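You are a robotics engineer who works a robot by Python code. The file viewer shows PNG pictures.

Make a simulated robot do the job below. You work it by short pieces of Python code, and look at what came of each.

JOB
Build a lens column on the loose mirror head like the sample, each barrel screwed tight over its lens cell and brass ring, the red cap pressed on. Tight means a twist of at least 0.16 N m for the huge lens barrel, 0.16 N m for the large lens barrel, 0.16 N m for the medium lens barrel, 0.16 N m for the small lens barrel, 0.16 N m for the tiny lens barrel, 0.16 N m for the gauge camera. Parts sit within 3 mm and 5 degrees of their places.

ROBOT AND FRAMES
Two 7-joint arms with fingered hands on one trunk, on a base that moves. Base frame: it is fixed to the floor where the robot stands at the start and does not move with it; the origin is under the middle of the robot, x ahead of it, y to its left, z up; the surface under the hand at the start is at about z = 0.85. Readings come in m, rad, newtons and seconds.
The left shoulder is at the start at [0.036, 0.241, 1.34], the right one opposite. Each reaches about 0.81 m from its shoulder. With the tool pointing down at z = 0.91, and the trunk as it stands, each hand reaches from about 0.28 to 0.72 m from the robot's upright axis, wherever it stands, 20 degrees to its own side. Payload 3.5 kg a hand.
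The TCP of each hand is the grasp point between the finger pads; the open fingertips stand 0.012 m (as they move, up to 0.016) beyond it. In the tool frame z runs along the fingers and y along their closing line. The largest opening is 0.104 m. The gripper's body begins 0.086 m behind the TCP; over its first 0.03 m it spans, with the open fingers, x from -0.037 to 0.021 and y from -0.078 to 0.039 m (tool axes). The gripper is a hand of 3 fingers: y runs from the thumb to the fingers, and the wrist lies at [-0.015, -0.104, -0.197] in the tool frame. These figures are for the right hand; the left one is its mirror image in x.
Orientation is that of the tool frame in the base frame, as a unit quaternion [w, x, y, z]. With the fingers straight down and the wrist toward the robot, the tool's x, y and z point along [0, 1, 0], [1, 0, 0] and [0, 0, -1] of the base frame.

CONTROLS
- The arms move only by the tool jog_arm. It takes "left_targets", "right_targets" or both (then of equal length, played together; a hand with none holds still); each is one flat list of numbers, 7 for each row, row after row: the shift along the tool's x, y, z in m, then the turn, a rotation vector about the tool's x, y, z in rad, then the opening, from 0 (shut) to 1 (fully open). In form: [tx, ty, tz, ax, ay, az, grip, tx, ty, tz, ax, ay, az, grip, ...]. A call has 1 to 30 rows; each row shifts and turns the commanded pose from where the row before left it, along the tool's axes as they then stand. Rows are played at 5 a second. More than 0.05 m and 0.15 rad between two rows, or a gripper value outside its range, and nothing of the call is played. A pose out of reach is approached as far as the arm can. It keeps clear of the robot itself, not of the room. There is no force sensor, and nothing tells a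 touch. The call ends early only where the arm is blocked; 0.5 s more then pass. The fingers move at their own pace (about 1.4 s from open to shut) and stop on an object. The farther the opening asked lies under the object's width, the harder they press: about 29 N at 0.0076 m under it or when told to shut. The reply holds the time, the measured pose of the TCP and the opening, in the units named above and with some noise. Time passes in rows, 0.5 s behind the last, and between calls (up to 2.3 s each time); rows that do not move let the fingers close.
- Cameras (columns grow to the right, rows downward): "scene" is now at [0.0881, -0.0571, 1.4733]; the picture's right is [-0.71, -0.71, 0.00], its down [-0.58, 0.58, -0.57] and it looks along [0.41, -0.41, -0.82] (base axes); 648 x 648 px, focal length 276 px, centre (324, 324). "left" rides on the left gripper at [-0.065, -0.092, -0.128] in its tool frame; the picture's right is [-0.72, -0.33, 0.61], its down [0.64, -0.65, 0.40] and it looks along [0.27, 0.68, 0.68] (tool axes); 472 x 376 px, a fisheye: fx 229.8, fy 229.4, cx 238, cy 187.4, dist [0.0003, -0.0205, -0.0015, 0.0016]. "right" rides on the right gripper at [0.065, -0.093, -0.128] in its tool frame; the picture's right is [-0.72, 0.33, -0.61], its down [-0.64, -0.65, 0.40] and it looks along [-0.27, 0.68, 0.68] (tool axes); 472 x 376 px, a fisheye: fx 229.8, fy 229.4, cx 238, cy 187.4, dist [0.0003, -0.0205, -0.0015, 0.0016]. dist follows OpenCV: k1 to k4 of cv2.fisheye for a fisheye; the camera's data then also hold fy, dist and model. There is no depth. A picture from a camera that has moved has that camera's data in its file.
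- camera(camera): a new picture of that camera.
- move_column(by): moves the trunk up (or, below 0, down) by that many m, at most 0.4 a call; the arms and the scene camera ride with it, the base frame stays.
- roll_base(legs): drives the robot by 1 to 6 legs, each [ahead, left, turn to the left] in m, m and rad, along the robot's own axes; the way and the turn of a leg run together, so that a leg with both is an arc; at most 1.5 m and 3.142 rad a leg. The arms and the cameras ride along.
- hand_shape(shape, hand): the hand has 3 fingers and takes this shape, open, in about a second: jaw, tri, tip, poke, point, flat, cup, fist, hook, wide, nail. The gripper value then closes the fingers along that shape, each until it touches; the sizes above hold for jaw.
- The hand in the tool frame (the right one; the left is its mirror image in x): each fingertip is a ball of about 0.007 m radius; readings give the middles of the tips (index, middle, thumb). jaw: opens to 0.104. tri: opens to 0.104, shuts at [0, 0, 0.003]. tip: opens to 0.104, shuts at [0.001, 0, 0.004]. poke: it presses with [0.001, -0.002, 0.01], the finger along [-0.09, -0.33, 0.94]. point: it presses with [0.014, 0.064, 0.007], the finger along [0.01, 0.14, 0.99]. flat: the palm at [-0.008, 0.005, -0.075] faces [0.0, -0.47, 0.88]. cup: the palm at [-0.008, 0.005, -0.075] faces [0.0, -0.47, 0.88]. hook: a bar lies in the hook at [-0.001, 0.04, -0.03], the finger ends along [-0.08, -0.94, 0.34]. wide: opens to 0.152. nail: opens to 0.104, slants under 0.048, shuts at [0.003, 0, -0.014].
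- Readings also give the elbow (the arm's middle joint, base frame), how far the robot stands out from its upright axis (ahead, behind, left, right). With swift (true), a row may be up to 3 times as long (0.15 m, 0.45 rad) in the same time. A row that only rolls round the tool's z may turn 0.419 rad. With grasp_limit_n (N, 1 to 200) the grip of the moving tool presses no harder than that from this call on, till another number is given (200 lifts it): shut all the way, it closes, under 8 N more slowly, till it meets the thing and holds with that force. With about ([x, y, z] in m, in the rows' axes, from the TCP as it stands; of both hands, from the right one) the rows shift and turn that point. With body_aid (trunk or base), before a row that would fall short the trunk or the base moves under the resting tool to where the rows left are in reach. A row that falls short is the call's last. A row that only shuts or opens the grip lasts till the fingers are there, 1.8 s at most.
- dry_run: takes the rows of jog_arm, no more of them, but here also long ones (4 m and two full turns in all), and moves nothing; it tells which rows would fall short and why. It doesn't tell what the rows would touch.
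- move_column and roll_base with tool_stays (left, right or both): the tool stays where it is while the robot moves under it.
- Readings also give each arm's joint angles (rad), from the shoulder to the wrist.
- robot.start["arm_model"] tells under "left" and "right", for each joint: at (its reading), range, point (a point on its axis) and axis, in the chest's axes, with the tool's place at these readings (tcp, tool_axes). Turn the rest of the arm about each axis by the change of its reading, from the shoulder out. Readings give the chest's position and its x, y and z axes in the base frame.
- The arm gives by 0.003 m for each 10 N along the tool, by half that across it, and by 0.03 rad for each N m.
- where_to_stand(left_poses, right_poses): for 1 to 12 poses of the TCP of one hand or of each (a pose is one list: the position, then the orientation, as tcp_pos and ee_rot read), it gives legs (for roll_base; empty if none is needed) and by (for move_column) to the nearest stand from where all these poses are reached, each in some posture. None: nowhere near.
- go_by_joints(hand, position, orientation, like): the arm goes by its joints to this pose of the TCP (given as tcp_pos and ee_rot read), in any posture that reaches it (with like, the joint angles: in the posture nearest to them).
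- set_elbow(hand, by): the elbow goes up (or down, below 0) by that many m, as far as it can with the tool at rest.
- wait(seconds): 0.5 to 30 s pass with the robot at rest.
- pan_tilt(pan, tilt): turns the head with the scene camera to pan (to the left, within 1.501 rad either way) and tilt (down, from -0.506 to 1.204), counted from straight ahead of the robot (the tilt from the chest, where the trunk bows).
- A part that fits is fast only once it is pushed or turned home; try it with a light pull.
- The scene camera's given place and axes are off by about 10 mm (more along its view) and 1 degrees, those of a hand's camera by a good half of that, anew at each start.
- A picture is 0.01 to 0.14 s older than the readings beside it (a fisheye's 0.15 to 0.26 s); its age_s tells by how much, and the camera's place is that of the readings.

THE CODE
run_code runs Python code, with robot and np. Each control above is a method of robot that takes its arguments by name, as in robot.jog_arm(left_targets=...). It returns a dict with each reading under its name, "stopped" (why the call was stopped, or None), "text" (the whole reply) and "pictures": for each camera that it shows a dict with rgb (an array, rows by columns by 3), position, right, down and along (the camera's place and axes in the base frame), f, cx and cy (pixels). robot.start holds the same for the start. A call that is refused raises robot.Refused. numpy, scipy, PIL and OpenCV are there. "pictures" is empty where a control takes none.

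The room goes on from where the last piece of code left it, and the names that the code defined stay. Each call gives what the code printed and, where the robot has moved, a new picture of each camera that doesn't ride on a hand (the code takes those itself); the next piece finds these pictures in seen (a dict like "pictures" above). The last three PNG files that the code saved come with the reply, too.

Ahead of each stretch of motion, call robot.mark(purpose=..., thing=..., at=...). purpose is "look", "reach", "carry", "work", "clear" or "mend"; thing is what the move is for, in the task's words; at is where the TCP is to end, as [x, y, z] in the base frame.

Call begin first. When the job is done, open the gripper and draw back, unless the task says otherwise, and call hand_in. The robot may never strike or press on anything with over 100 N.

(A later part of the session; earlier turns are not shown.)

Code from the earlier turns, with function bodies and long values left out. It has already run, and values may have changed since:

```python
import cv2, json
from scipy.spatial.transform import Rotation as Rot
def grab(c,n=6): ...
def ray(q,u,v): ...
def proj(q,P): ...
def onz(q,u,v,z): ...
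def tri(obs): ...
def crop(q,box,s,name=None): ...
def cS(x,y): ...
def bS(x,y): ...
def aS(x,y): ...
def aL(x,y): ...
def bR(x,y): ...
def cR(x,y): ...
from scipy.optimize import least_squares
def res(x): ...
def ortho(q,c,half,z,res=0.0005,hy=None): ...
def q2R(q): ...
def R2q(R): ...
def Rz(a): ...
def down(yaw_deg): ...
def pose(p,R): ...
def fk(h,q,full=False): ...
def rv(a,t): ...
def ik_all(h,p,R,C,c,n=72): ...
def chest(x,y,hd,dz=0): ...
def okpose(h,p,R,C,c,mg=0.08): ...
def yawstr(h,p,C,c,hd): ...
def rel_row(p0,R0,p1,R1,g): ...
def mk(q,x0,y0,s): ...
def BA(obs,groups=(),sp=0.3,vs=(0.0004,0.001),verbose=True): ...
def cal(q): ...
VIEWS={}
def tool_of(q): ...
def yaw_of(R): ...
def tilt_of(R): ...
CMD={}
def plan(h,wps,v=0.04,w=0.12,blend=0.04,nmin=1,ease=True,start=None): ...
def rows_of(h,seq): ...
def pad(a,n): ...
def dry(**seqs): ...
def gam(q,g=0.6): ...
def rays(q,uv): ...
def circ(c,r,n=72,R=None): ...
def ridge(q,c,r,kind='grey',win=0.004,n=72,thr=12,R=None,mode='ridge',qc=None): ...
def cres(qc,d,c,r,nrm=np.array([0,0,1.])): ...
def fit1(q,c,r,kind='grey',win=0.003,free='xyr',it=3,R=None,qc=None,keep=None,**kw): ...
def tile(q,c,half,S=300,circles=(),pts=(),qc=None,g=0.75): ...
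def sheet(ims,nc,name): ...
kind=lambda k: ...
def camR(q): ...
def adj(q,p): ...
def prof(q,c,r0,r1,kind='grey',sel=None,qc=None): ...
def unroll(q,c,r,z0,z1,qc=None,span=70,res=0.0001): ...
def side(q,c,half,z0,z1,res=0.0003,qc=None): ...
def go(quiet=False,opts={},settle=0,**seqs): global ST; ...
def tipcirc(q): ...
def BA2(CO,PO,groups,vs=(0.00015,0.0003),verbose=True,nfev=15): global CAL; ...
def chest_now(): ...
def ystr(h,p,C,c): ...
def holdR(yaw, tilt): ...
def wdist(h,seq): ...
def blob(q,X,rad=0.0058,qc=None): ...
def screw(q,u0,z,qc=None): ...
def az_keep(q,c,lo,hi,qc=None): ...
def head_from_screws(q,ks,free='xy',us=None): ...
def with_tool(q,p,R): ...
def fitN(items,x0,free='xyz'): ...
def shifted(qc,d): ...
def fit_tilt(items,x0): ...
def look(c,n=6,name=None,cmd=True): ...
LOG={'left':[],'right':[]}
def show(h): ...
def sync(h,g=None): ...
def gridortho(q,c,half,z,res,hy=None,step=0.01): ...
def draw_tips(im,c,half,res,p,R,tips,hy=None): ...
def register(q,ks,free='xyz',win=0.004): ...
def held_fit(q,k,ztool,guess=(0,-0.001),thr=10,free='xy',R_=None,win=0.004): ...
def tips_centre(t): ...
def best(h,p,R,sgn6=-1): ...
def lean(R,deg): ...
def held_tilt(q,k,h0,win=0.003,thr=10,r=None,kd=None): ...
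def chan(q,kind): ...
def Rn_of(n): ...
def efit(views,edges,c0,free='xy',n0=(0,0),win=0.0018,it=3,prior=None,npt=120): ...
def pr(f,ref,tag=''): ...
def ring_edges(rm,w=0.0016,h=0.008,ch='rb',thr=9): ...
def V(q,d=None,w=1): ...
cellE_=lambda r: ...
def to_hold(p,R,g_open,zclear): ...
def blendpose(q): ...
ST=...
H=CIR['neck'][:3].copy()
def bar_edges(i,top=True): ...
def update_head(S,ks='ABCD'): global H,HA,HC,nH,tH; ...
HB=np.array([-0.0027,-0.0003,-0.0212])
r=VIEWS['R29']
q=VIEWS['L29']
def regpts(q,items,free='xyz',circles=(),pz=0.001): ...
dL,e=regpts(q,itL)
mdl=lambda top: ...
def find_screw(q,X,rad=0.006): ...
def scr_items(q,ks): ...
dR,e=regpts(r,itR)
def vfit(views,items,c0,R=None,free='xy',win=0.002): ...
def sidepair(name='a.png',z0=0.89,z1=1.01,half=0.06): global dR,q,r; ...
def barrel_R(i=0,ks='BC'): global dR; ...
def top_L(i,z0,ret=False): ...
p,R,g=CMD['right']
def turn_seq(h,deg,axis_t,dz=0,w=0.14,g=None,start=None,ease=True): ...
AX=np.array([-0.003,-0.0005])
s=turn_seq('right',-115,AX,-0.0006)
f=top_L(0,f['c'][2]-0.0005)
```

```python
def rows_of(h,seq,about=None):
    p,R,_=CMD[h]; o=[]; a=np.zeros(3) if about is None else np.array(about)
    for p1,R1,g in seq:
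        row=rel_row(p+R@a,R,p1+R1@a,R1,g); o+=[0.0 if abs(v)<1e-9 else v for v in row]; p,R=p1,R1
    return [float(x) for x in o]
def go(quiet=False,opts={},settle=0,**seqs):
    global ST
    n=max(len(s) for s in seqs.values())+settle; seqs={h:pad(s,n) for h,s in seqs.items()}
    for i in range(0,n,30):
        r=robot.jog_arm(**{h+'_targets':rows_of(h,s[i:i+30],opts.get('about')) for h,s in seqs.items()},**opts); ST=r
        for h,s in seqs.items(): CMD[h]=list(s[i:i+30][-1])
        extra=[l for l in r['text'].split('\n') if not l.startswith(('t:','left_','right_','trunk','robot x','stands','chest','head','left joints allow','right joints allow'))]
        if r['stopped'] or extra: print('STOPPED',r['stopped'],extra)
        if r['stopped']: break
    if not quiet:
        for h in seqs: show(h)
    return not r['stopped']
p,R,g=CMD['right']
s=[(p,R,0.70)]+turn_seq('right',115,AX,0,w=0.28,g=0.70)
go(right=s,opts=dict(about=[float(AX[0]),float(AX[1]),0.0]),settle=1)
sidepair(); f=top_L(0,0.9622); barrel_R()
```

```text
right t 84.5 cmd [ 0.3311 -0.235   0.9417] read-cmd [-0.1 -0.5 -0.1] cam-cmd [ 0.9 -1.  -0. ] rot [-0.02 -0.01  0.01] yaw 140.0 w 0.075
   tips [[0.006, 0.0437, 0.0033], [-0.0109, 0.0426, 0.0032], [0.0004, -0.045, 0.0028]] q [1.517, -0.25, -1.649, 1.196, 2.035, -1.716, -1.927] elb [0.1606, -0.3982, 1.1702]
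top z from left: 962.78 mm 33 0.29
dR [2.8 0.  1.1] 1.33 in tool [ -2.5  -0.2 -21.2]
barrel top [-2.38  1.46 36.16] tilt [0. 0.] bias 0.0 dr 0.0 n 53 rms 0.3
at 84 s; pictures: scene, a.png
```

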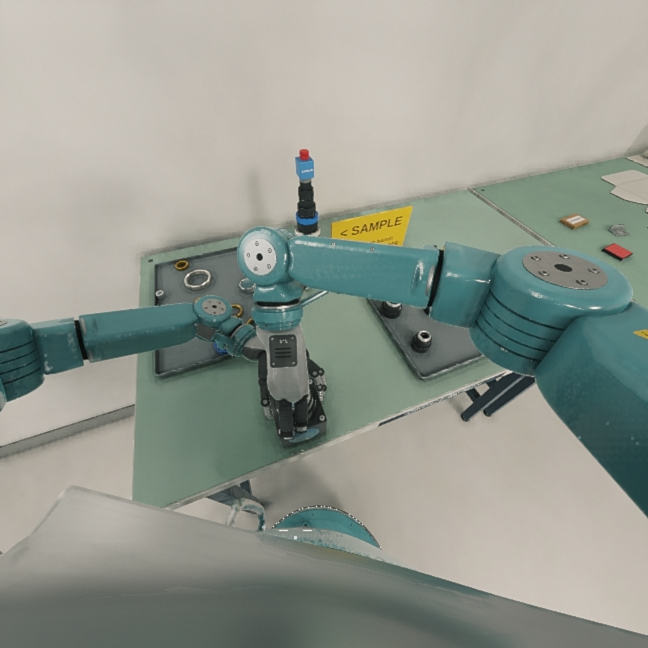

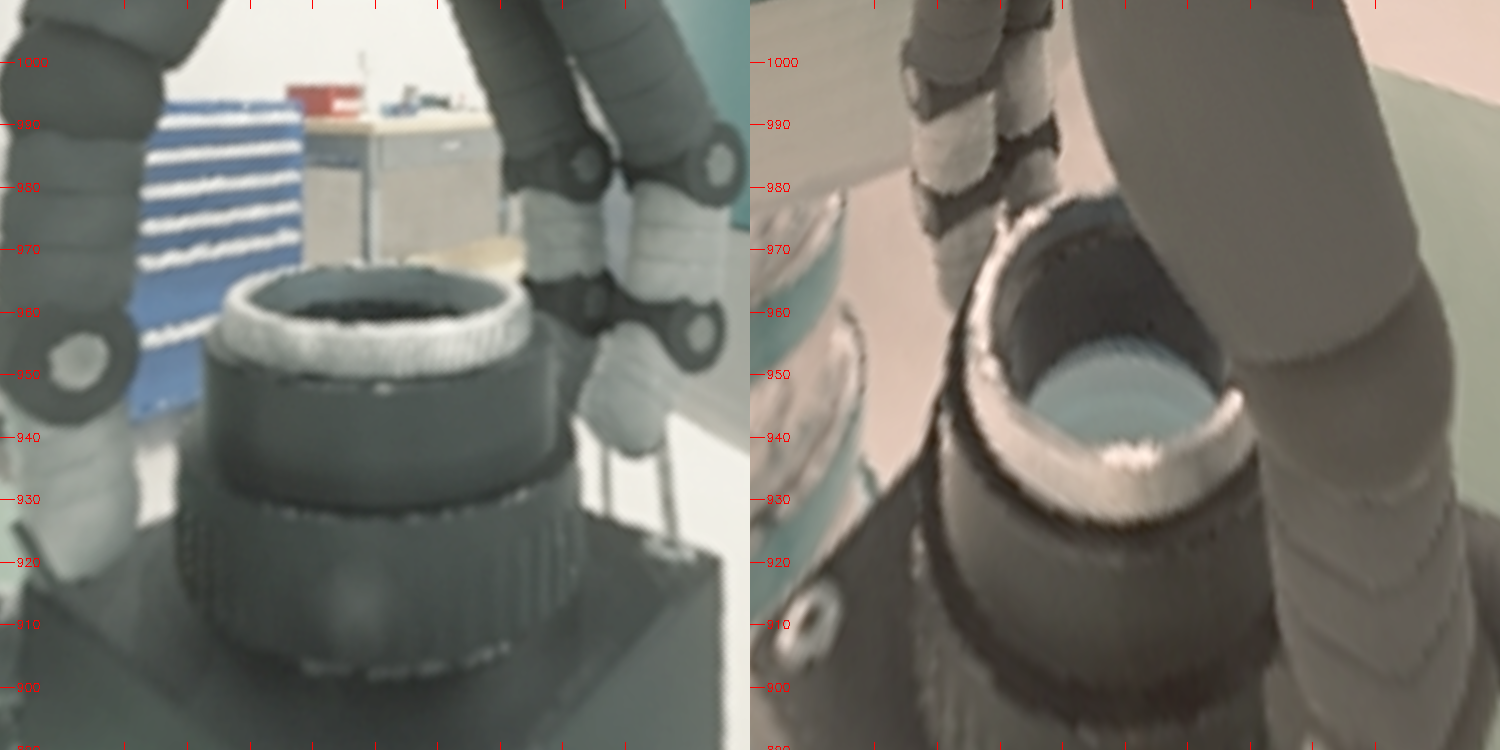

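```python
ABOUT=lambda:dict(about=[float(AX[0]),float(AX[1]),0.0])
def stroke(deg,F,pre=0.0012,dz=0.0006,w=0.14):
    p,R,g=CMD['right']
    s=[(p,R,0.0)]+[(p+[0,0,-pre],R,0.0)]; s+=turn_seq('right',-deg,AX,-dz,w=w,start=list(s[-1]))
    return go(right=s,opts=dict(grasp_limit_n=F),settle=1)
def back(deg,g,up=0.0,settle=1):
    p,R,_=CMD['right']
    s=[(p,R,g)]
    if up: s+=[(p+[0,0,up],R,g)]
    s+=turn_seq('right',deg,AX,0,w=0.28,g=g,start=list(s[-1]))
    return go(right=s,opts=ABOUT(),settle=settle,quiet=True)
stroke(115,12)
back(115,0.70,up=0.0012); show('right')
sidepair(); f=top_L(0,0.9622)
```

```text
right t 89.5 cmd [ 0.3326 -0.2301  0.9399] read-cmd [ 1.3 -0.1  1.1] cam-cmd [ 1.6 -0.8  0.9] rot [ 0.27  0.01 -0.2 ] yaw 24.8 w 0.0532
   tips [[0.0064, 0.0333, 0.0039], [-0.0111, 0.033, 0.0038], [-0.0007, -0.0378, 0.0027]] q [1.604, 0.216, -1.785, 2.096, 0.988, -0.866, 0.686] elb [0.0608, -0.497, 1.1879]
right t 92.9 cmd [ 0.3311 -0.235   0.9411] read-cmd [ 0.7 -0.2  1.4] cam-cmd [ 1.1 -1.5  1.7] rot [ 0.28 -0.01 -0.28] yaw 139.7 w 0.0734
   tips [[0.0064, 0.044, 0.0037], [-0.0105, 0.0433, 0.004], [0.0004, -0.0438, 0.0026]] q [1.517, -0.25, -1.639, 1.194, 2.032, -1.719, -1.92] elb [0.1653, -0.3991, 1.1661]
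top z from left: 962.35 mm 31 0.33
at 93 s; pictures: scene, a.png
```

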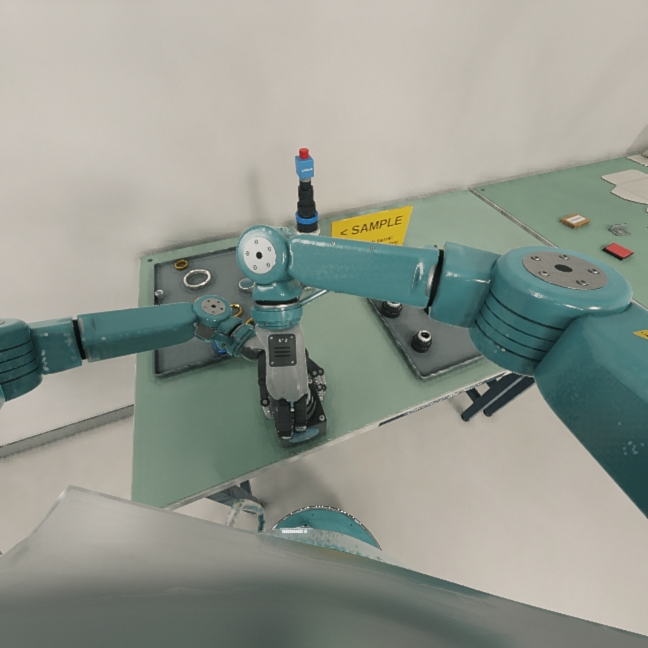

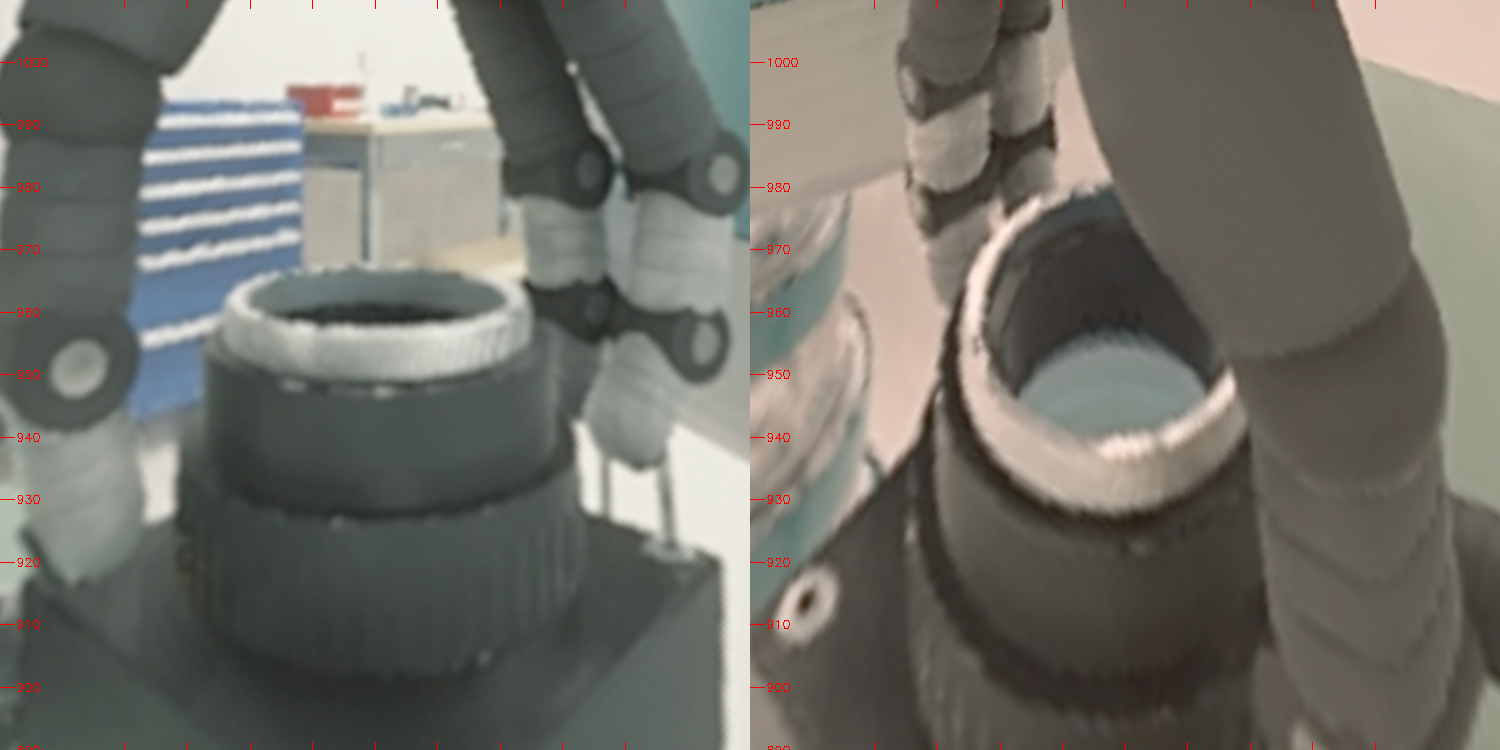

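```python
stroke(117,12,pre=0.0008)
s=[(CMD['right'][0],CMD['right'][1],0.7)]+turn_seq('right',129,AX,0,w=0.28,g=0.7); dry(right=s)
back(127,0.70,up=0.0008); show('right')
sidepair(); f=top_L(0,0.9618)
```

```text
right t 97.9 cmd [ 0.3327 -0.2301  0.9397] read-cmd [ 0.6 -0.5  1.9] cam-cmd [ 0.2 -1.2  1.6] rot [-0.03 -0.09 -0.16] yaw 22.8 w 0.0535
   tips [[0.0057, 0.0332, 0.0039], [-0.0109, 0.0337, 0.0039], [0.0003, -0.0377, 0.0035]] q [1.553, 0.222, -1.747, 2.107, 0.946, -0.934, 0.707] elb [0.058, -0.4922, 1.1763]
11 rows: every row is in reach
right t 101.3 cmd [ 0.3315 -0.2354  0.9405] read-cmd [ 0.1 -1.2  1.9] cam-cmd [ 0.7 -2.4  1.1] rot [0.37 0.07 0.04] yaw 150.0 w 0.0708
   tips [[0.0063, 0.0426, 0.004], [-0.0113, 0.0424, 0.005], [0.0008, -0.0452, 0.003]] q [1.527, -0.307, -1.665, 1.14, 2.014, -1.799, -2.082] elb [0.1762, -0.3844, 1.1716]
top z from left: 961.94 mm 32 0.29
at 101 s; pictures: scene, a.png
```

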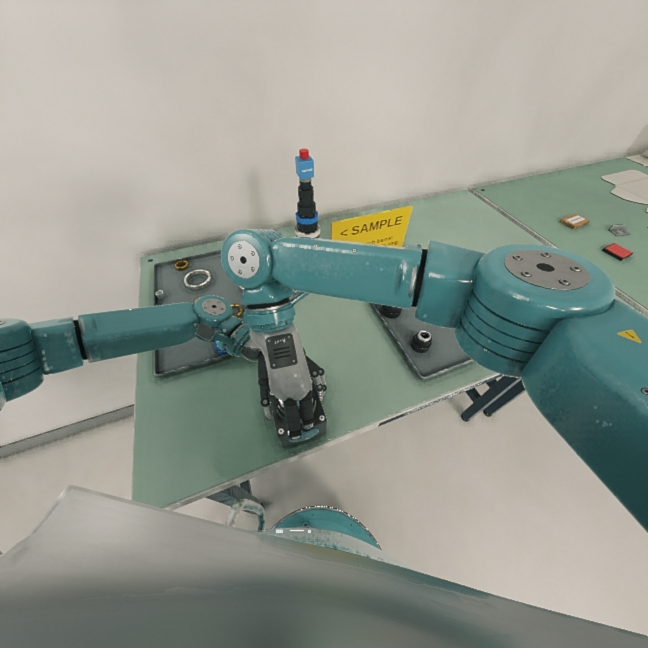

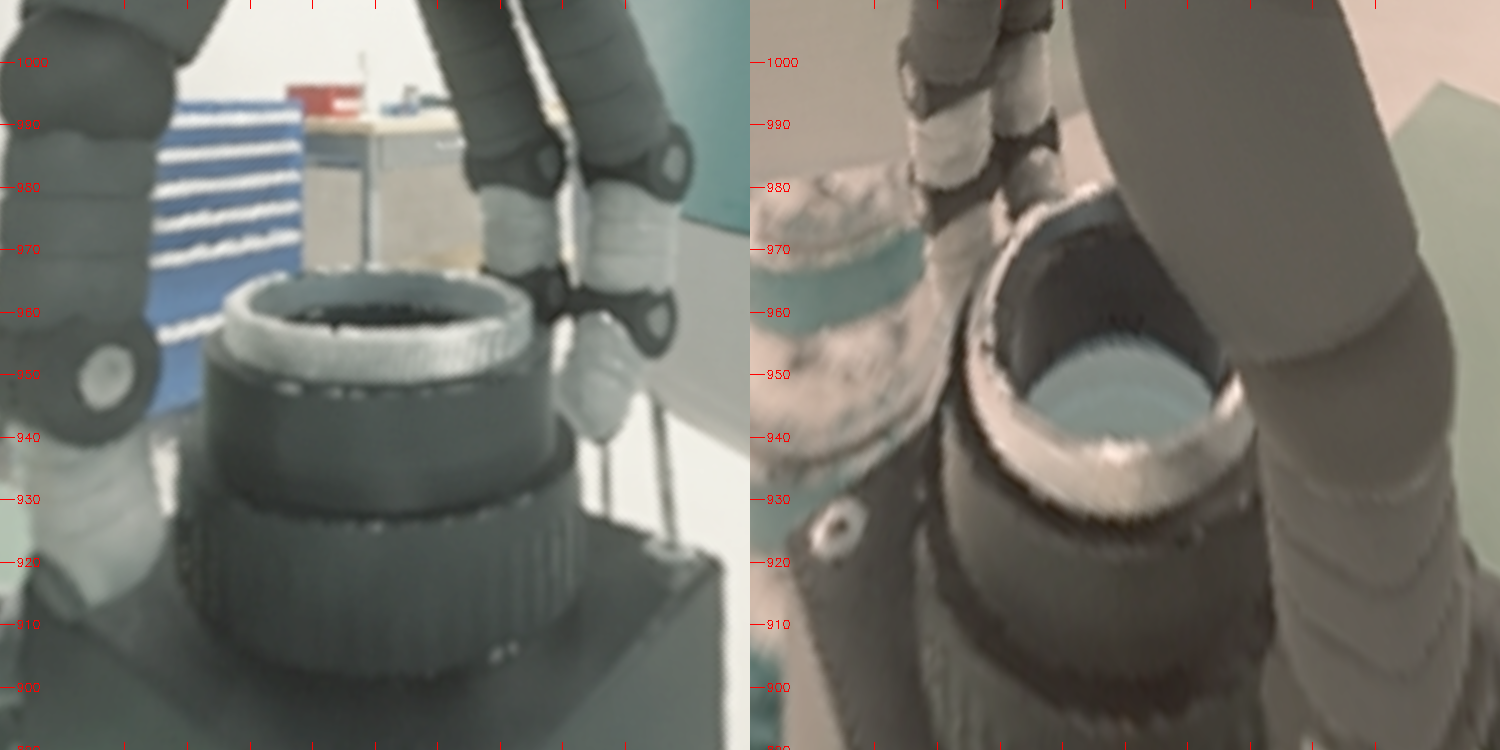

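```python
stroke(127,12,pre=0.0,dz=0.0005); show('left'); sidepair()
```

```text
right t 106.3 cmd [ 0.3327 -0.2301  0.94  ] read-cmd [-0.8  0.1  1.6] cam-cmd [-0.2 -2.1  1.9] rot [ 0.21 -0.17 -0.27] yaw 22.7 w 0.0545
   tips [[0.0052, 0.0336, 0.0037], [-0.0114, 0.0355, 0.0031], [-0.0009, -0.0353, 0.0033]] q [1.501, 0.232, -1.7, 2.11, 0.944, -0.976, 0.67] elb [0.0546, -0.4931, 1.1606]
left t 106.3 cmd [ 0.3467 -0.2419  0.888 ] read-cmd [ 0.6 -0.9  0.4] cam-cmd [ 1.2 -0.4  0.2] rot [-0.28  0.08  0.47] yaw -112.8 w 0.08
   tips [[-0.0047, 0.0414, 0.0041], [0.0112, 0.0429, 0.0049], [-0.0002, -0.0477, 0.0044]] q [0.923, 0.841, -1.389, 1.55, 2.492, -1.061, -0.536] elb [0.5752, 0.0327, 1.071]
at 106 s; pictures: scene, a.png
```

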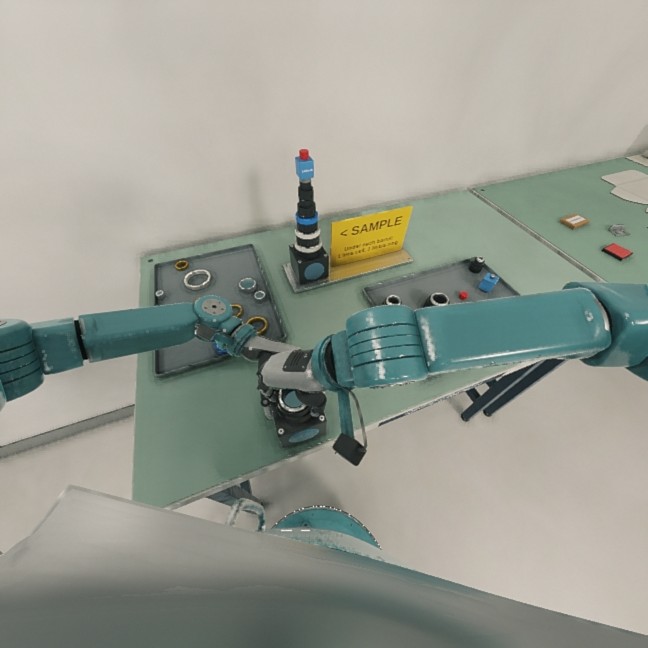

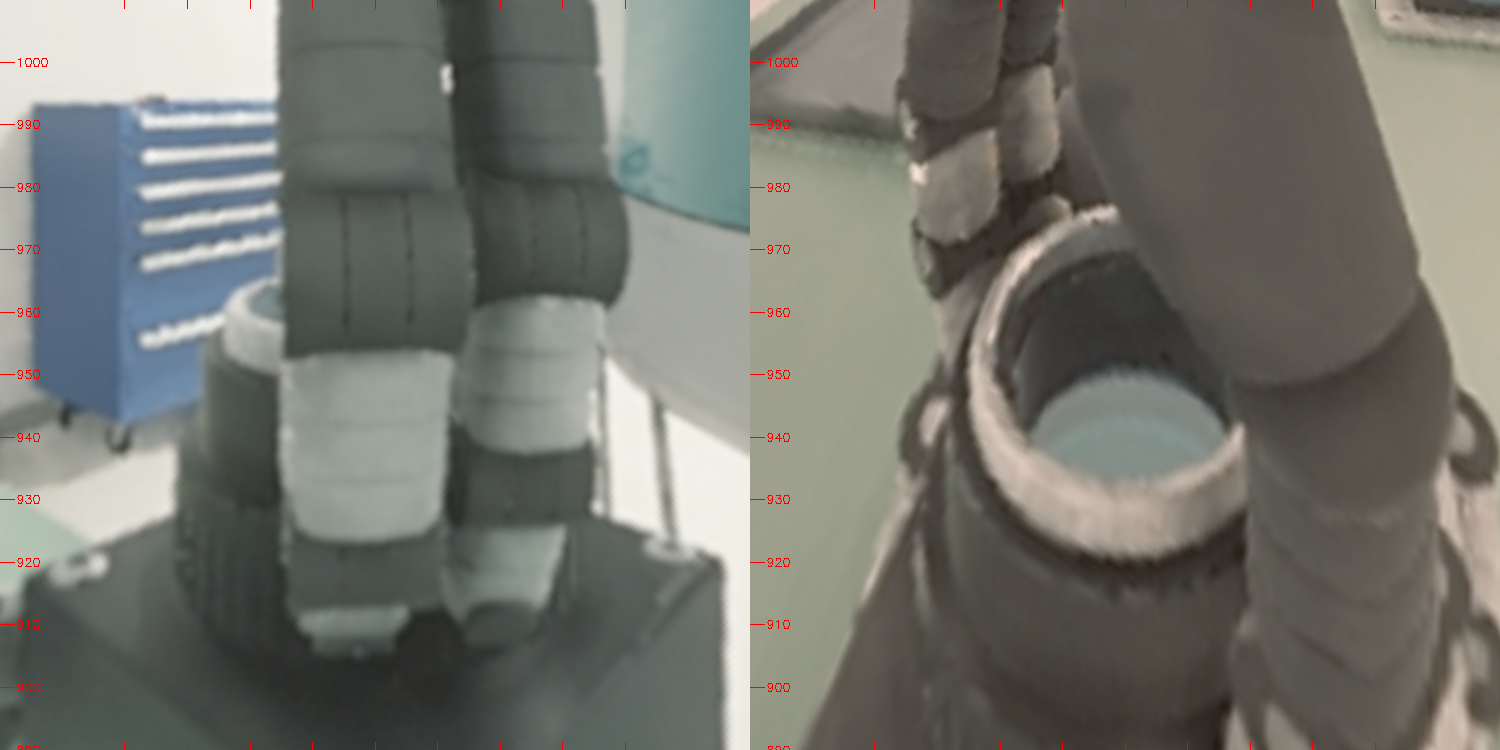

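```python
def lag():
    return LOG['right'][-1][-1]
back(127,0.70); q=look('left',6); f=top_L(0,0.9614)
stroke(127,12,pre=0.0,dz=0.0005); sidepair()
```

```text
top z from left: 961.56 mm 28 0.27
right t 114.5 cmd [ 0.3327 -0.2301  0.9395] read-cmd [ 0.2 -2.1  2.2] cam-cmd [-0.5 -2.7  2.4] rot [ 0.05  0.08 -0.3 ] yaw 22.7 w 0.0541
   tips [[0.0056, 0.0337, 0.0042], [-0.0104, 0.0343, 0.0045], [-0.0017, -0.0372, 0.0031]] q [1.587, 0.216, -1.77, 2.107, 0.955, -0.909, 0.731] elb [0.061, -0.4932, 1.1849]
at 114 s; pictures: scene, a.png
```

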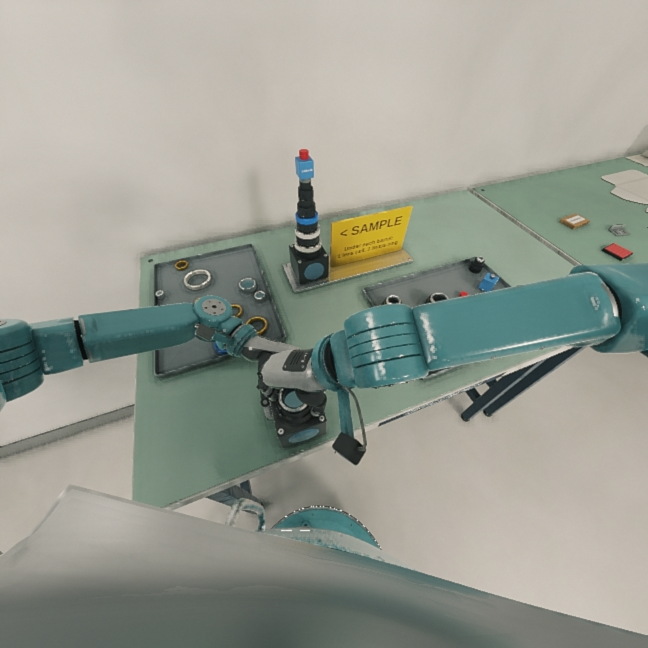

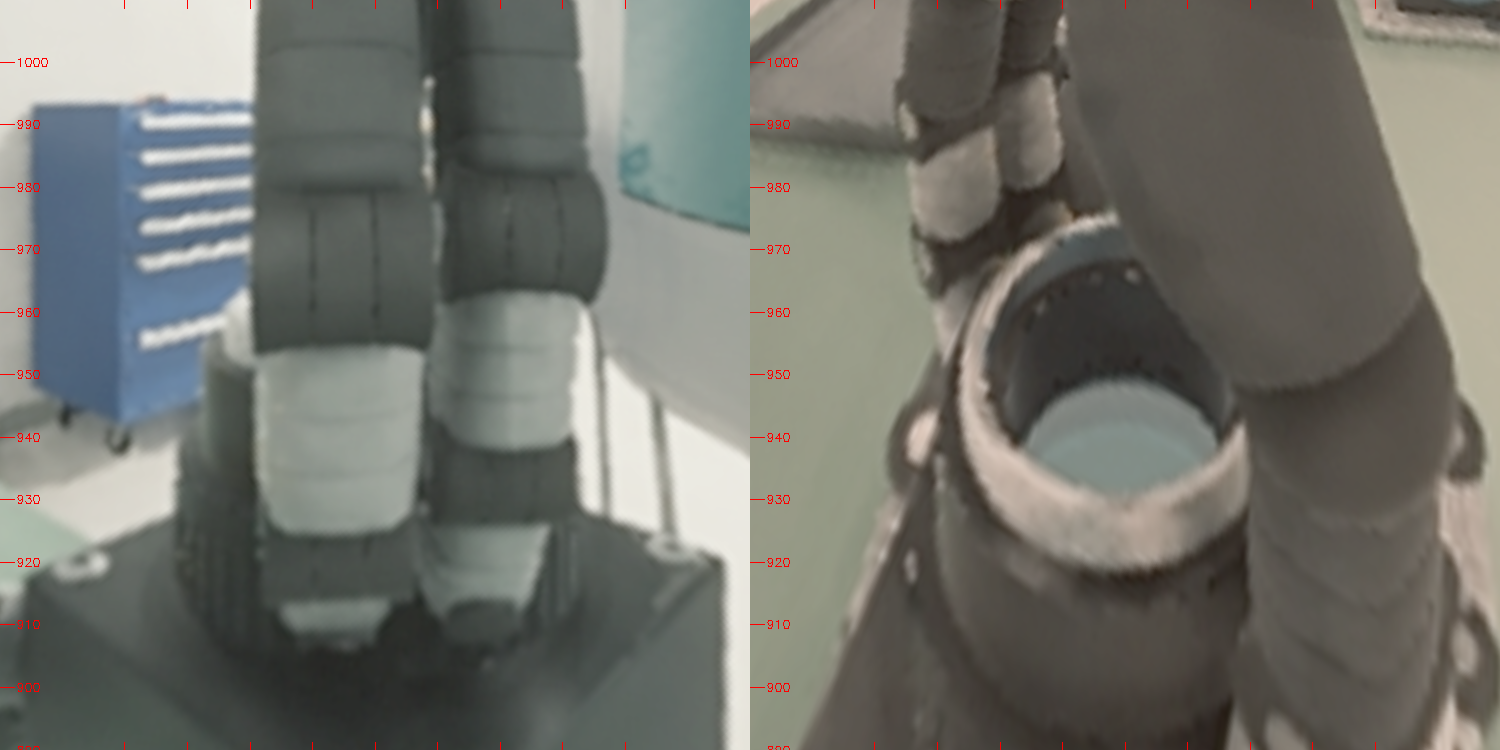

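```python
back(127,0.70); show('right'); sidepair(); f=top_L(0,0.9612); LA5=q; RA5=r
print(np.round(np.array(LOG['right'])[-12:,[0,4,5,6,7,8,9,10,11,12]],2))
```

```text
right t 117.8 cmd [ 0.3315 -0.2354  0.9395] read-cmd [ 0.6 -0.6  2.6] cam-cmd [ 0.4 -2.6  3.2] rot [0.11 0.15 0.03] yaw 150.0 w 0.0724
   tips [[0.006, 0.0435, 0.0042], [-0.0108, 0.0426, 0.0042], [0.0006, -0.045, 0.0027]] q [1.501, -0.307, -1.639, 1.138, 1.976, -1.822, -2.07] elb [0.1728, -0.3823, 1.1676]
top z from left: 961.24 mm 36 0.27
[[ 7.480e+01  1.300e+00 -1.520e+00 -2.000e-01  6.900e-01 -9.500e-01
  -8.600e-01 -1.300e-01 -1.000e-02 -1.700e-01]
 [ 7.650e+01 -4.000e-01 -5.200e-01 -1.000e+00  1.140e+00 -4.200e-01
  -5.400e-01 -2.700e-01 -4.000e-02 -5.000e-02]
 [ 7.740e+01  0.000e+00 -3.200e-01 -2.000e-01  6.300e-01 -4.000e-01
  -4.100e-01 -1.500e-01 -3.000e-02 -1.700e-01]
 [ 8.130e+01 -3.900e-01  4.800e-01 -2.000e-01  1.930e+00 -2.150e+00
   7.200e-01  0.000e+00  1.400e-01 -3.200e-01]
 [ 8.450e+01 -1.000e-01 -5.200e-01 -1.000e-01  8.500e-01 -1.000e+00
  -5.000e-02 -2.000e-02 -1.000e-02  1.000e-02]
 [ 8.950e+01  1.310e+00 -1.200e-01  1.100e+00  1.580e+00 -8.200e-01
   8.900e-01  2.700e-01  1.000e-02 -2.000e-01]
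 [ 9.290e+01  7.000e-01 -2.200e-01  1.400e+00  1.100e+00 -1.470e+00
   1.740e+00  2.800e-01 -1.000e-02 -2.800e-01]
 [ 9.790e+01  6.000e-01 -5.500e-01  1.900e+00  2.400e-01 -1.210e+00
   1.580e+00 -3.000e-02 -9.000e-02 -1.600e-01]
 [ 1.013e+02  1.300e-01 -1.240e+00  1.900e+00  6.600e-01 -2.350e+00
   1.130e+00  3.700e-01  7.000e-02  4.000e-02]
 [ 1.063e+02 -8.000e-01  5.000e-02  1.600e+00 -2.200e-01 -2.090e+00
   1.940e+00  2.100e-01 -1.700e-01 -2.700e-01]
 [ 1.145e+02  2.000e-01 -2.150e+00  2.200e+00 -4.900e-01 -2.700e+00
   2.420e+00  5.000e-02  8.000e-02 -3.000e-01]
 [ 1.178e+02  6.300e-01 -6.400e-01  2.600e+00  3.900e-01 -2.630e+00
   3.230e+00  1.100e-01  1.500e-01  3.000e-02]]
at 118 s; pictures: scene, a.png
```

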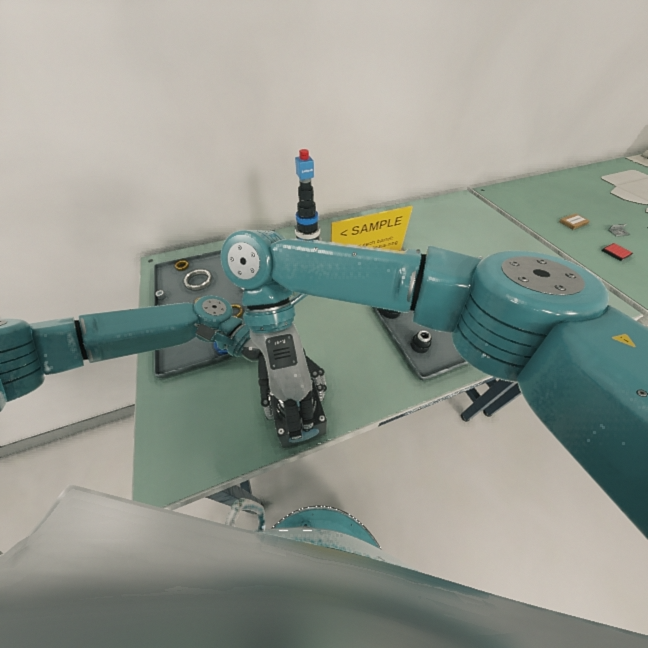

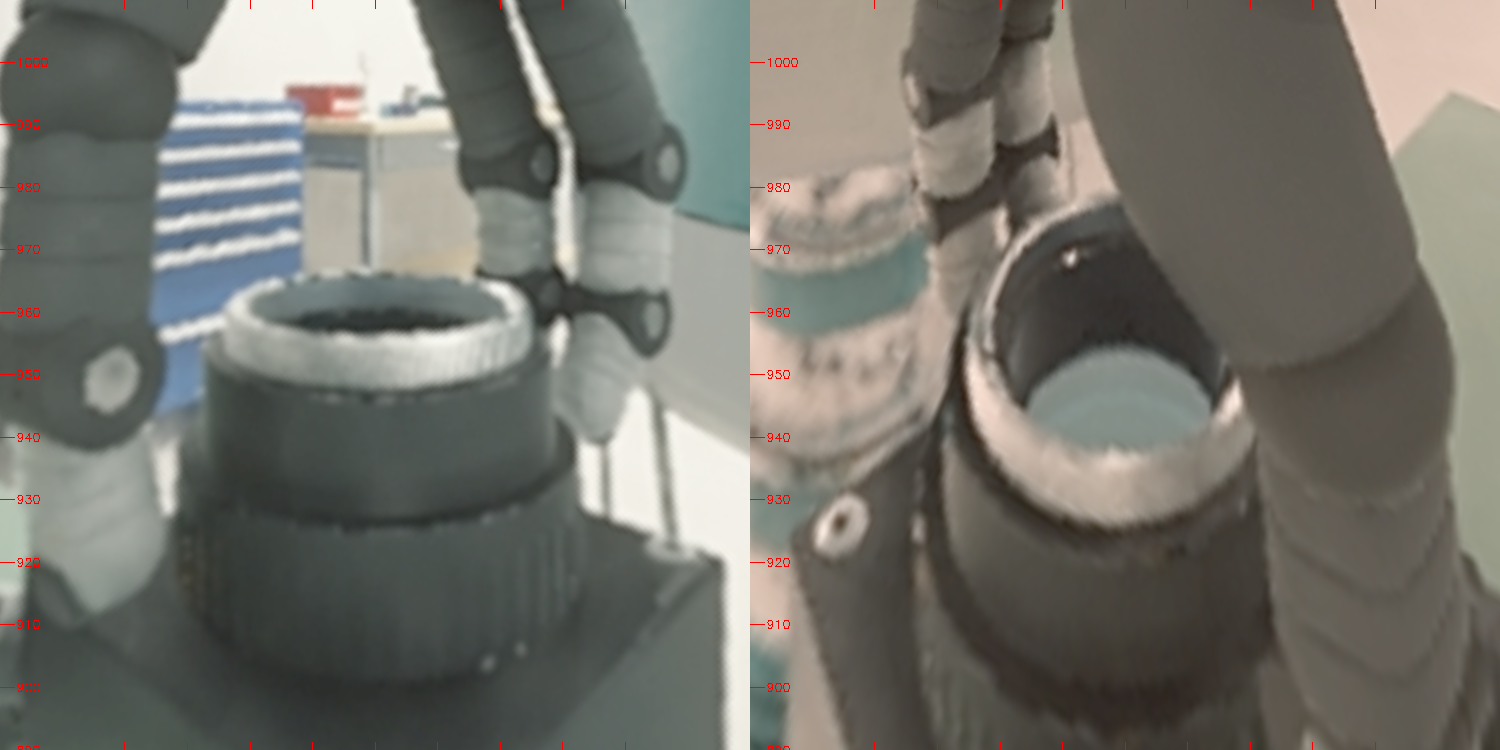

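```python
def rows_q(h,seq,about=None):
    """rows rounded to 0.1 mm / 0.1 mrad with the rounding error carried on; returns rows and the pose they end in"""
    p,R,_=CMD[h]; o=[]; a=np.zeros(3) if about is None else np.array(about); c=p+R@a
    for p1,R1,g in seq:
        row=np.round(rel_row(c,R,p1+R1@a,R1,g),4); o+=list(row); c=c+R@row[:3]; R=R@Rot.from_rotvec(row[3:6]).as_matrix()
    return [float(x)+0.0 for x in o],[c-R@a,R,seq[-1][2]]
def go(quiet=False,opts={},settle=0,**seqs):
    global ST
    n=max(len(s) for s in seqs.values()); seqs={h:pad(s,n) for h,s in seqs.items()}
    for i in range(0,n,28):
        rq={h:rows_q(h,s[i:i+28],opts.get('about')) for h,s in seqs.items()}; last=i+28>=n
        r=robot.jog_arm(**{h+'_targets':v[0]+([0.0]*6+[v[0][-1]])*(min(settle,30-len(v[0])//7) if last else 0) for h,v in rq.items()},**opts); ST=r
        for h,v in rq.items(): CMD[h]=v[1]
        extra=[l for l in r['text'].split('\n') if not l.startswith(('t:','left_','right_','trunk','robot x','stands','chest','head','left joints allow','right joints allow'))]
        if r['stopped'] or extra: print('STOPPED',r['stopped'],extra)
        if r['stopped']: break
    if not quiet:
        for h in seqs: show(h)
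    return not r['stopped']
CMD['right'][0]=CMD['right'][0]+[0,0,0.0028]
def flow_rot(q0,q1,mask):
    """rotation (deg, base axes) of the camera from q0 to q1, from far features"""
    a=cv2.cvtColor(q0['rgb'],cv2.COLOR_RGB2GRAY);b=cv2.cvtColor(q1['rgb'],cv2.COLOR_RGB2GRAY)
    P0=cv2.goodFeaturesToTrack(a,150,0.02,5,mask=mask.astype(np.uint8)); P1,st,er=cv2.calcOpticalFlowPyrLK(a,b,P0,None,winSize=(13,13),maxLevel=2)
    ok=st[:,0]==1; d0=rays(q0,P0[ok,0]+.5);d1=rays(q1,P1[ok,0]+.5)
    s=least_squares(lambda w:(Rot.from_rotvec(w).apply(d1)-d0).ravel()*230,np.zeros(3),loss='cauchy',f_scale=0.15,x_scale=1e-3)
    return np.round(np.degrees(camR(q0)@s.x),3),int((np.abs(s.fun.reshape(-1,3)).max(1)<0.3).sum()),int(ok.sum())
mL=np.zeros((376,472),bool); mL[25:125,45:215]=1; mL[100:150,230:250]=1
stroke(127,15,pre=0.0008,dz=0.0005); sidepair(); RA6=r; LA6=q
print(flow_rot(LA5,LA6,mL)); show('left')
```

```text
right t 122.9 cmd [ 0.3327 -0.23    0.941 ] read-cmd [-1.7  0.   0.6] cam-cmd [-1.3  0.   1.5] rot [ 0.16  0.08 -0.02] yaw 23.0 w 0.053
   tips [[0.006, 0.0331, 0.0041], [-0.0115, 0.0344, 0.0043], [0.0002, -0.0359, 0.0022]] q [1.557, 0.222, -1.744, 2.11, 0.956, -0.932, 0.707] elb [0.0619, -0.4936, 1.1752]
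(array([ 0.023, -0.003,  0.013]), 71, 83)
left t 122.9 cmd [ 0.3467 -0.2419  0.888 ] read-cmd [ 0.5 -0.9  0.4] cam-cmd [ 1.1 -0.4  0.2] rot [-0.27  0.09  0.45] yaw -112.8 w 0.08
   tips [[-0.0047, 0.0414, 0.0041], [0.0112, 0.0429, 0.0049], [0.0011, -0.0479, 0.0045]] q [0.925, 0.845, -1.389, 1.555, 2.492, -1.059, -0.534] elb [0.5746, 0.0368, 1.0671]
at 123 s; pictures: scene, a.png
```

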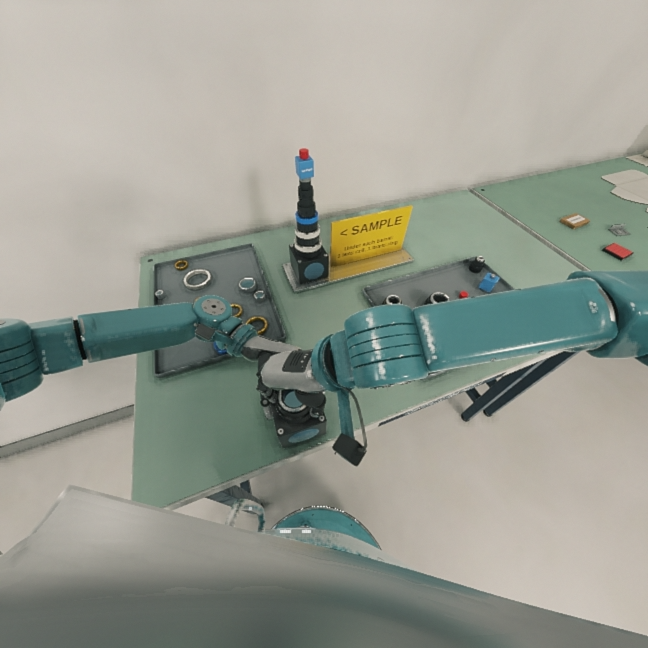

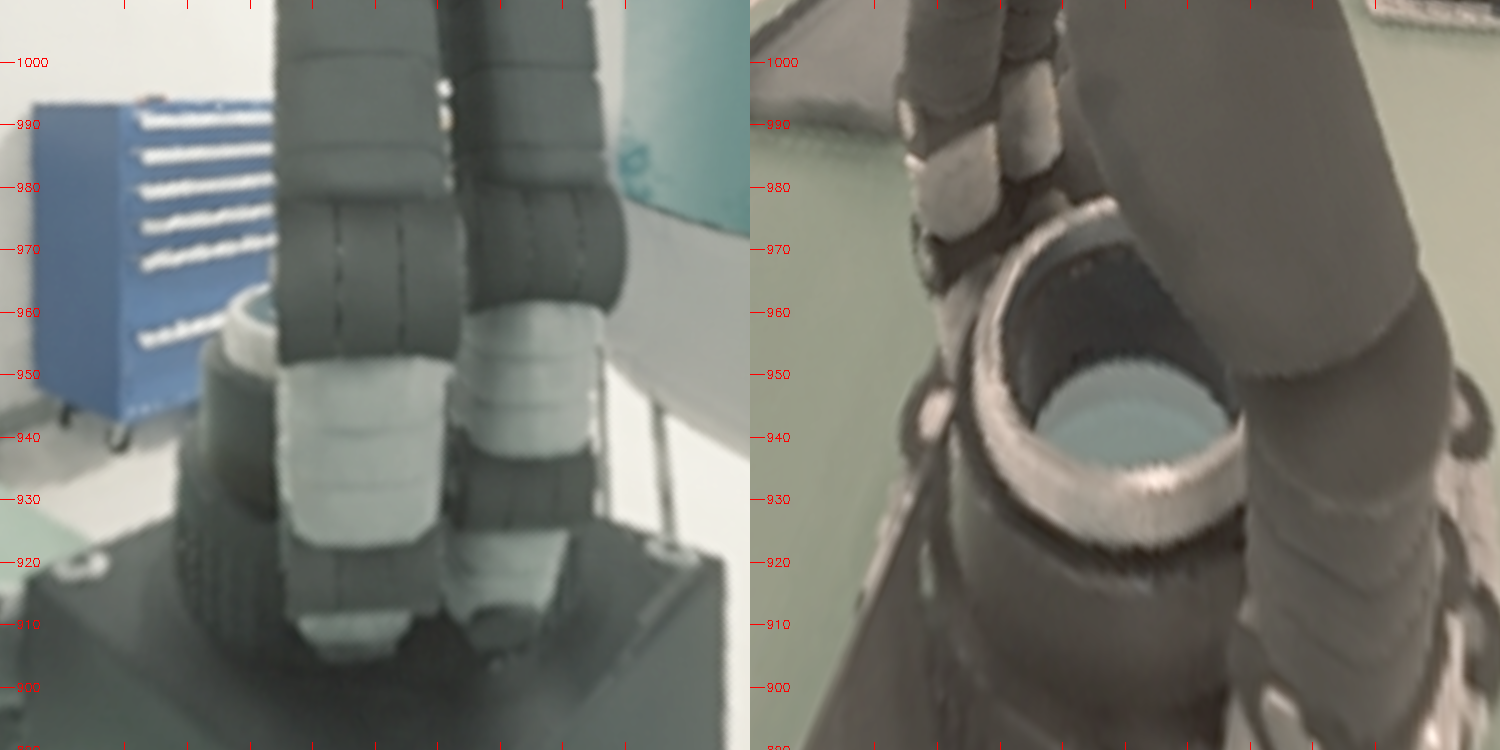

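```python
back(127,0.70,up=0.0005); show('right'); sidepair(); f=top_L(0,0.9609); LA7=q; print(flow_rot(LA5,LA7,mL))
```

```text
right t 126.3 cmd [ 0.3315 -0.2353  0.9415] read-cmd [ 0.6 -0.8 -0.6] cam-cmd [ 0.9 -0.4  1.3] rot [-0.1   0.03 -0.05] yaw 150.0 w 0.0737
   tips [[0.0061, 0.0418, 0.0041], [-0.0113, 0.043, 0.0039], [-0.0004, -0.0449, 0.0028]] q [1.546, -0.309, -1.688, 1.15, 2.037, -1.78, -2.077] elb [0.1736, -0.3844, 1.1755]
top z from left: 960.85 mm 28 0.26
(array([ 0.019, -0.004, -0.004]), 74, 83)
at 126 s; pictures: scene, a.png
```

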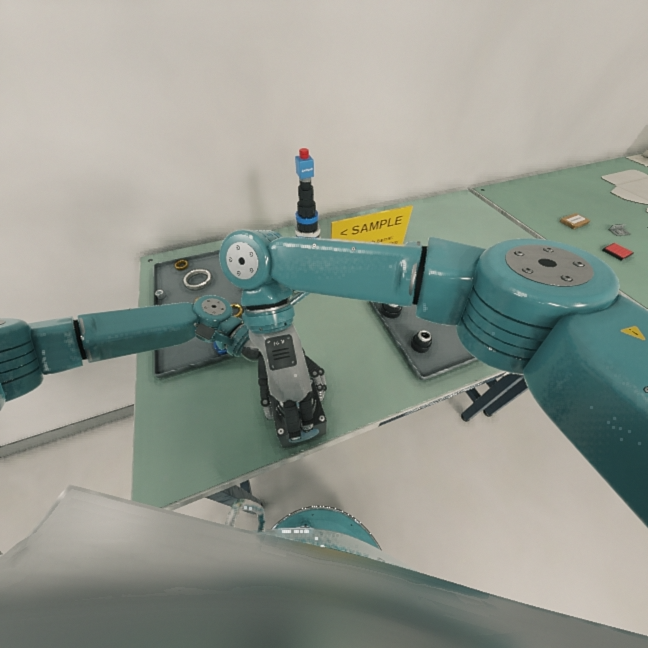

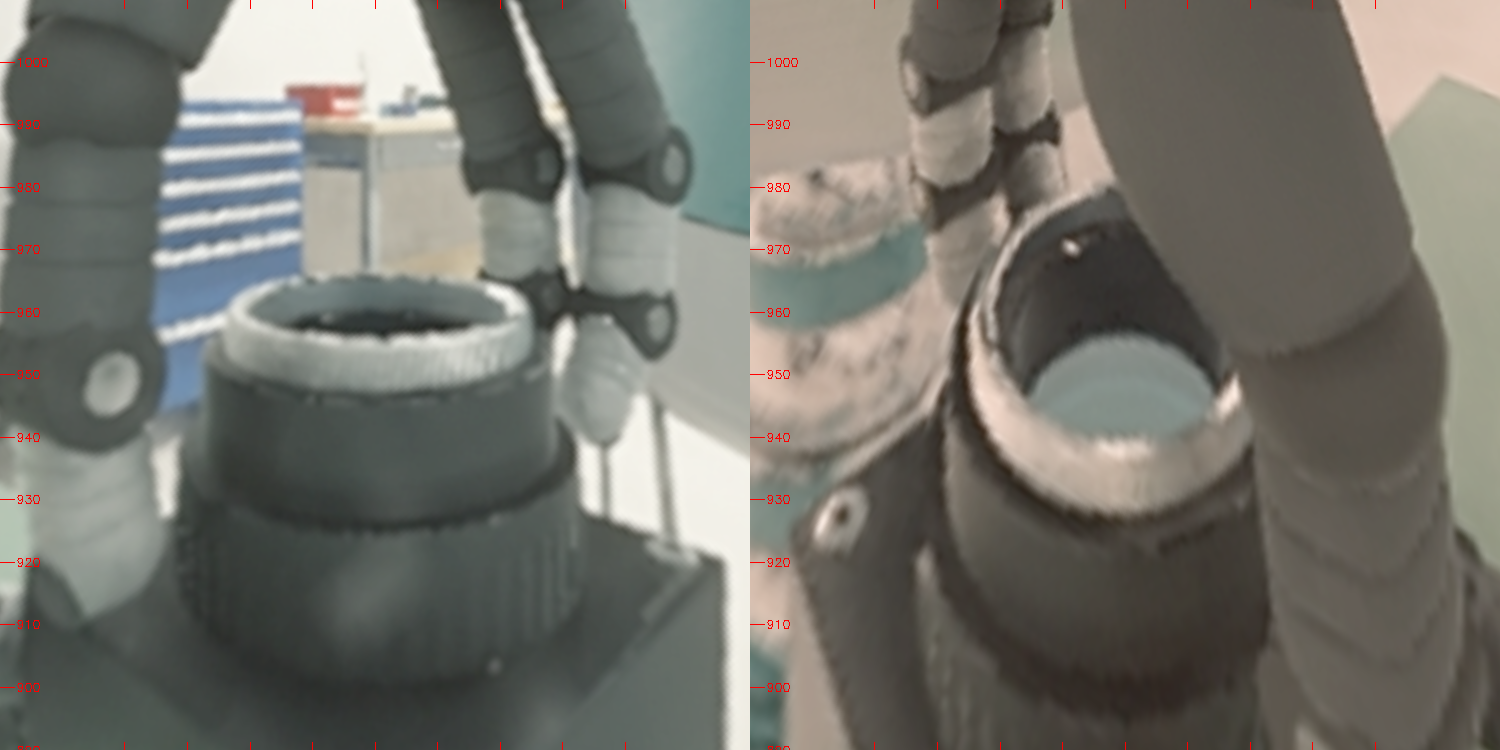

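```python
zprev=f['c'][2]
for i in range(3):
    stroke(127,15,pre=0.0,dz=0.0004); r=look('right',6); q=look('left',6); fr=flow_rot(LA7,q,mL); print('left twist',fr)
    VIEWS['RAend%d'%i]=r
    if lag()>0.35 or abs(fr[0][2])>0.08: print('twist seen'); break
    back(127,0.70); q=look('left',6); f=top_L(0,zprev-0.0004); dz=zprev-f['c'][2]; zprev=f['c'][2]
    if dz<0.00022: print('stopped sinking'); break
sidepair(); show('left')
```

```text
right t 131.4 cmd [ 0.3327 -0.23    0.9411] read-cmd [ 0.2 -0.4  0. ] cam-cmd [ 0.7 -1.9 -0.4] rot [ 0.17  0.08 -0.21] yaw 22.8 w 0.0533
   tips [[0.0073, 0.0325, 0.0036], [-0.0112, 0.0324, 0.004], [0.0012, -0.0371, 0.003]] q [1.497, 0.23, -1.696, 2.105, 0.949, -0.979, 0.663] elb [0.0558, -0.4951, 1.1575]
left twist (array([-0.009,  0.005,  0.   ]), 66, 78)
top z from left: 960.52 mm 35 0.29
right t 139.9 cmd [ 0.3327 -0.2299  0.9407] read-cmd [ 0.5 -0.9 -0.4] cam-cmd [ 0.5 -1.   0.6] rot [-0.08  0.05 -0.37] yaw 22.6 w 0.0535
   tips [[0.005, 0.0319, 0.0046], [-0.011, 0.0332, 0.0044], [0.0005, -0.0376, 0.0024]] q [1.573, 0.215, -1.758, 2.11, 0.949, -0.925, 0.726] elb [0.0617, -0.494, 1.1779]
left twist (array([0.01 , 0.037, 0.005]), 57, 78)
top z from left: 960.13 mm 36 0.27
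right t 148.4 cmd [ 0.3326 -0.2299  0.9403] read-cmd [ 0.2 -2.4 -0.4] cam-cmd [ 1.8 -2.9  1.2] rot [-0.14 -0.11  0.36] yaw 23.4 w 0.053
   tips [[0.007, 0.0332, 0.0039], [-0.0111, 0.034, 0.0036], [-0.0044, -0.0367, 0.0027]] q [1.541, 0.225, -1.733, 2.103, 0.953, -0.939, 0.682] elb [0.058, -0.4943, 1.1712]
left twist (array([ 0.111,  0.039, -0.371]), 44, 78)
twist seen
left t 148.4 cmd [ 0.3467 -0.2419  0.888 ] read-cmd [ 0.2 -0.8  0.5] cam-cmd [ 1.6 -0.6 -0.4] rot [-0.09 -0.02 -0.25] yaw -113.5 w 0.0798
   tips [[-0.0047, 0.0414, 0.0041], [0.0112, 0.0429, 0.0049], [0.0011, -0.0479, 0.0045]] q [0.929, 0.84, -1.391, 1.548, 2.489, -1.07, -0.532] elb [0.5749, 0.0355, 1.0687]
at 148 s; pictures: scene, a.png
```

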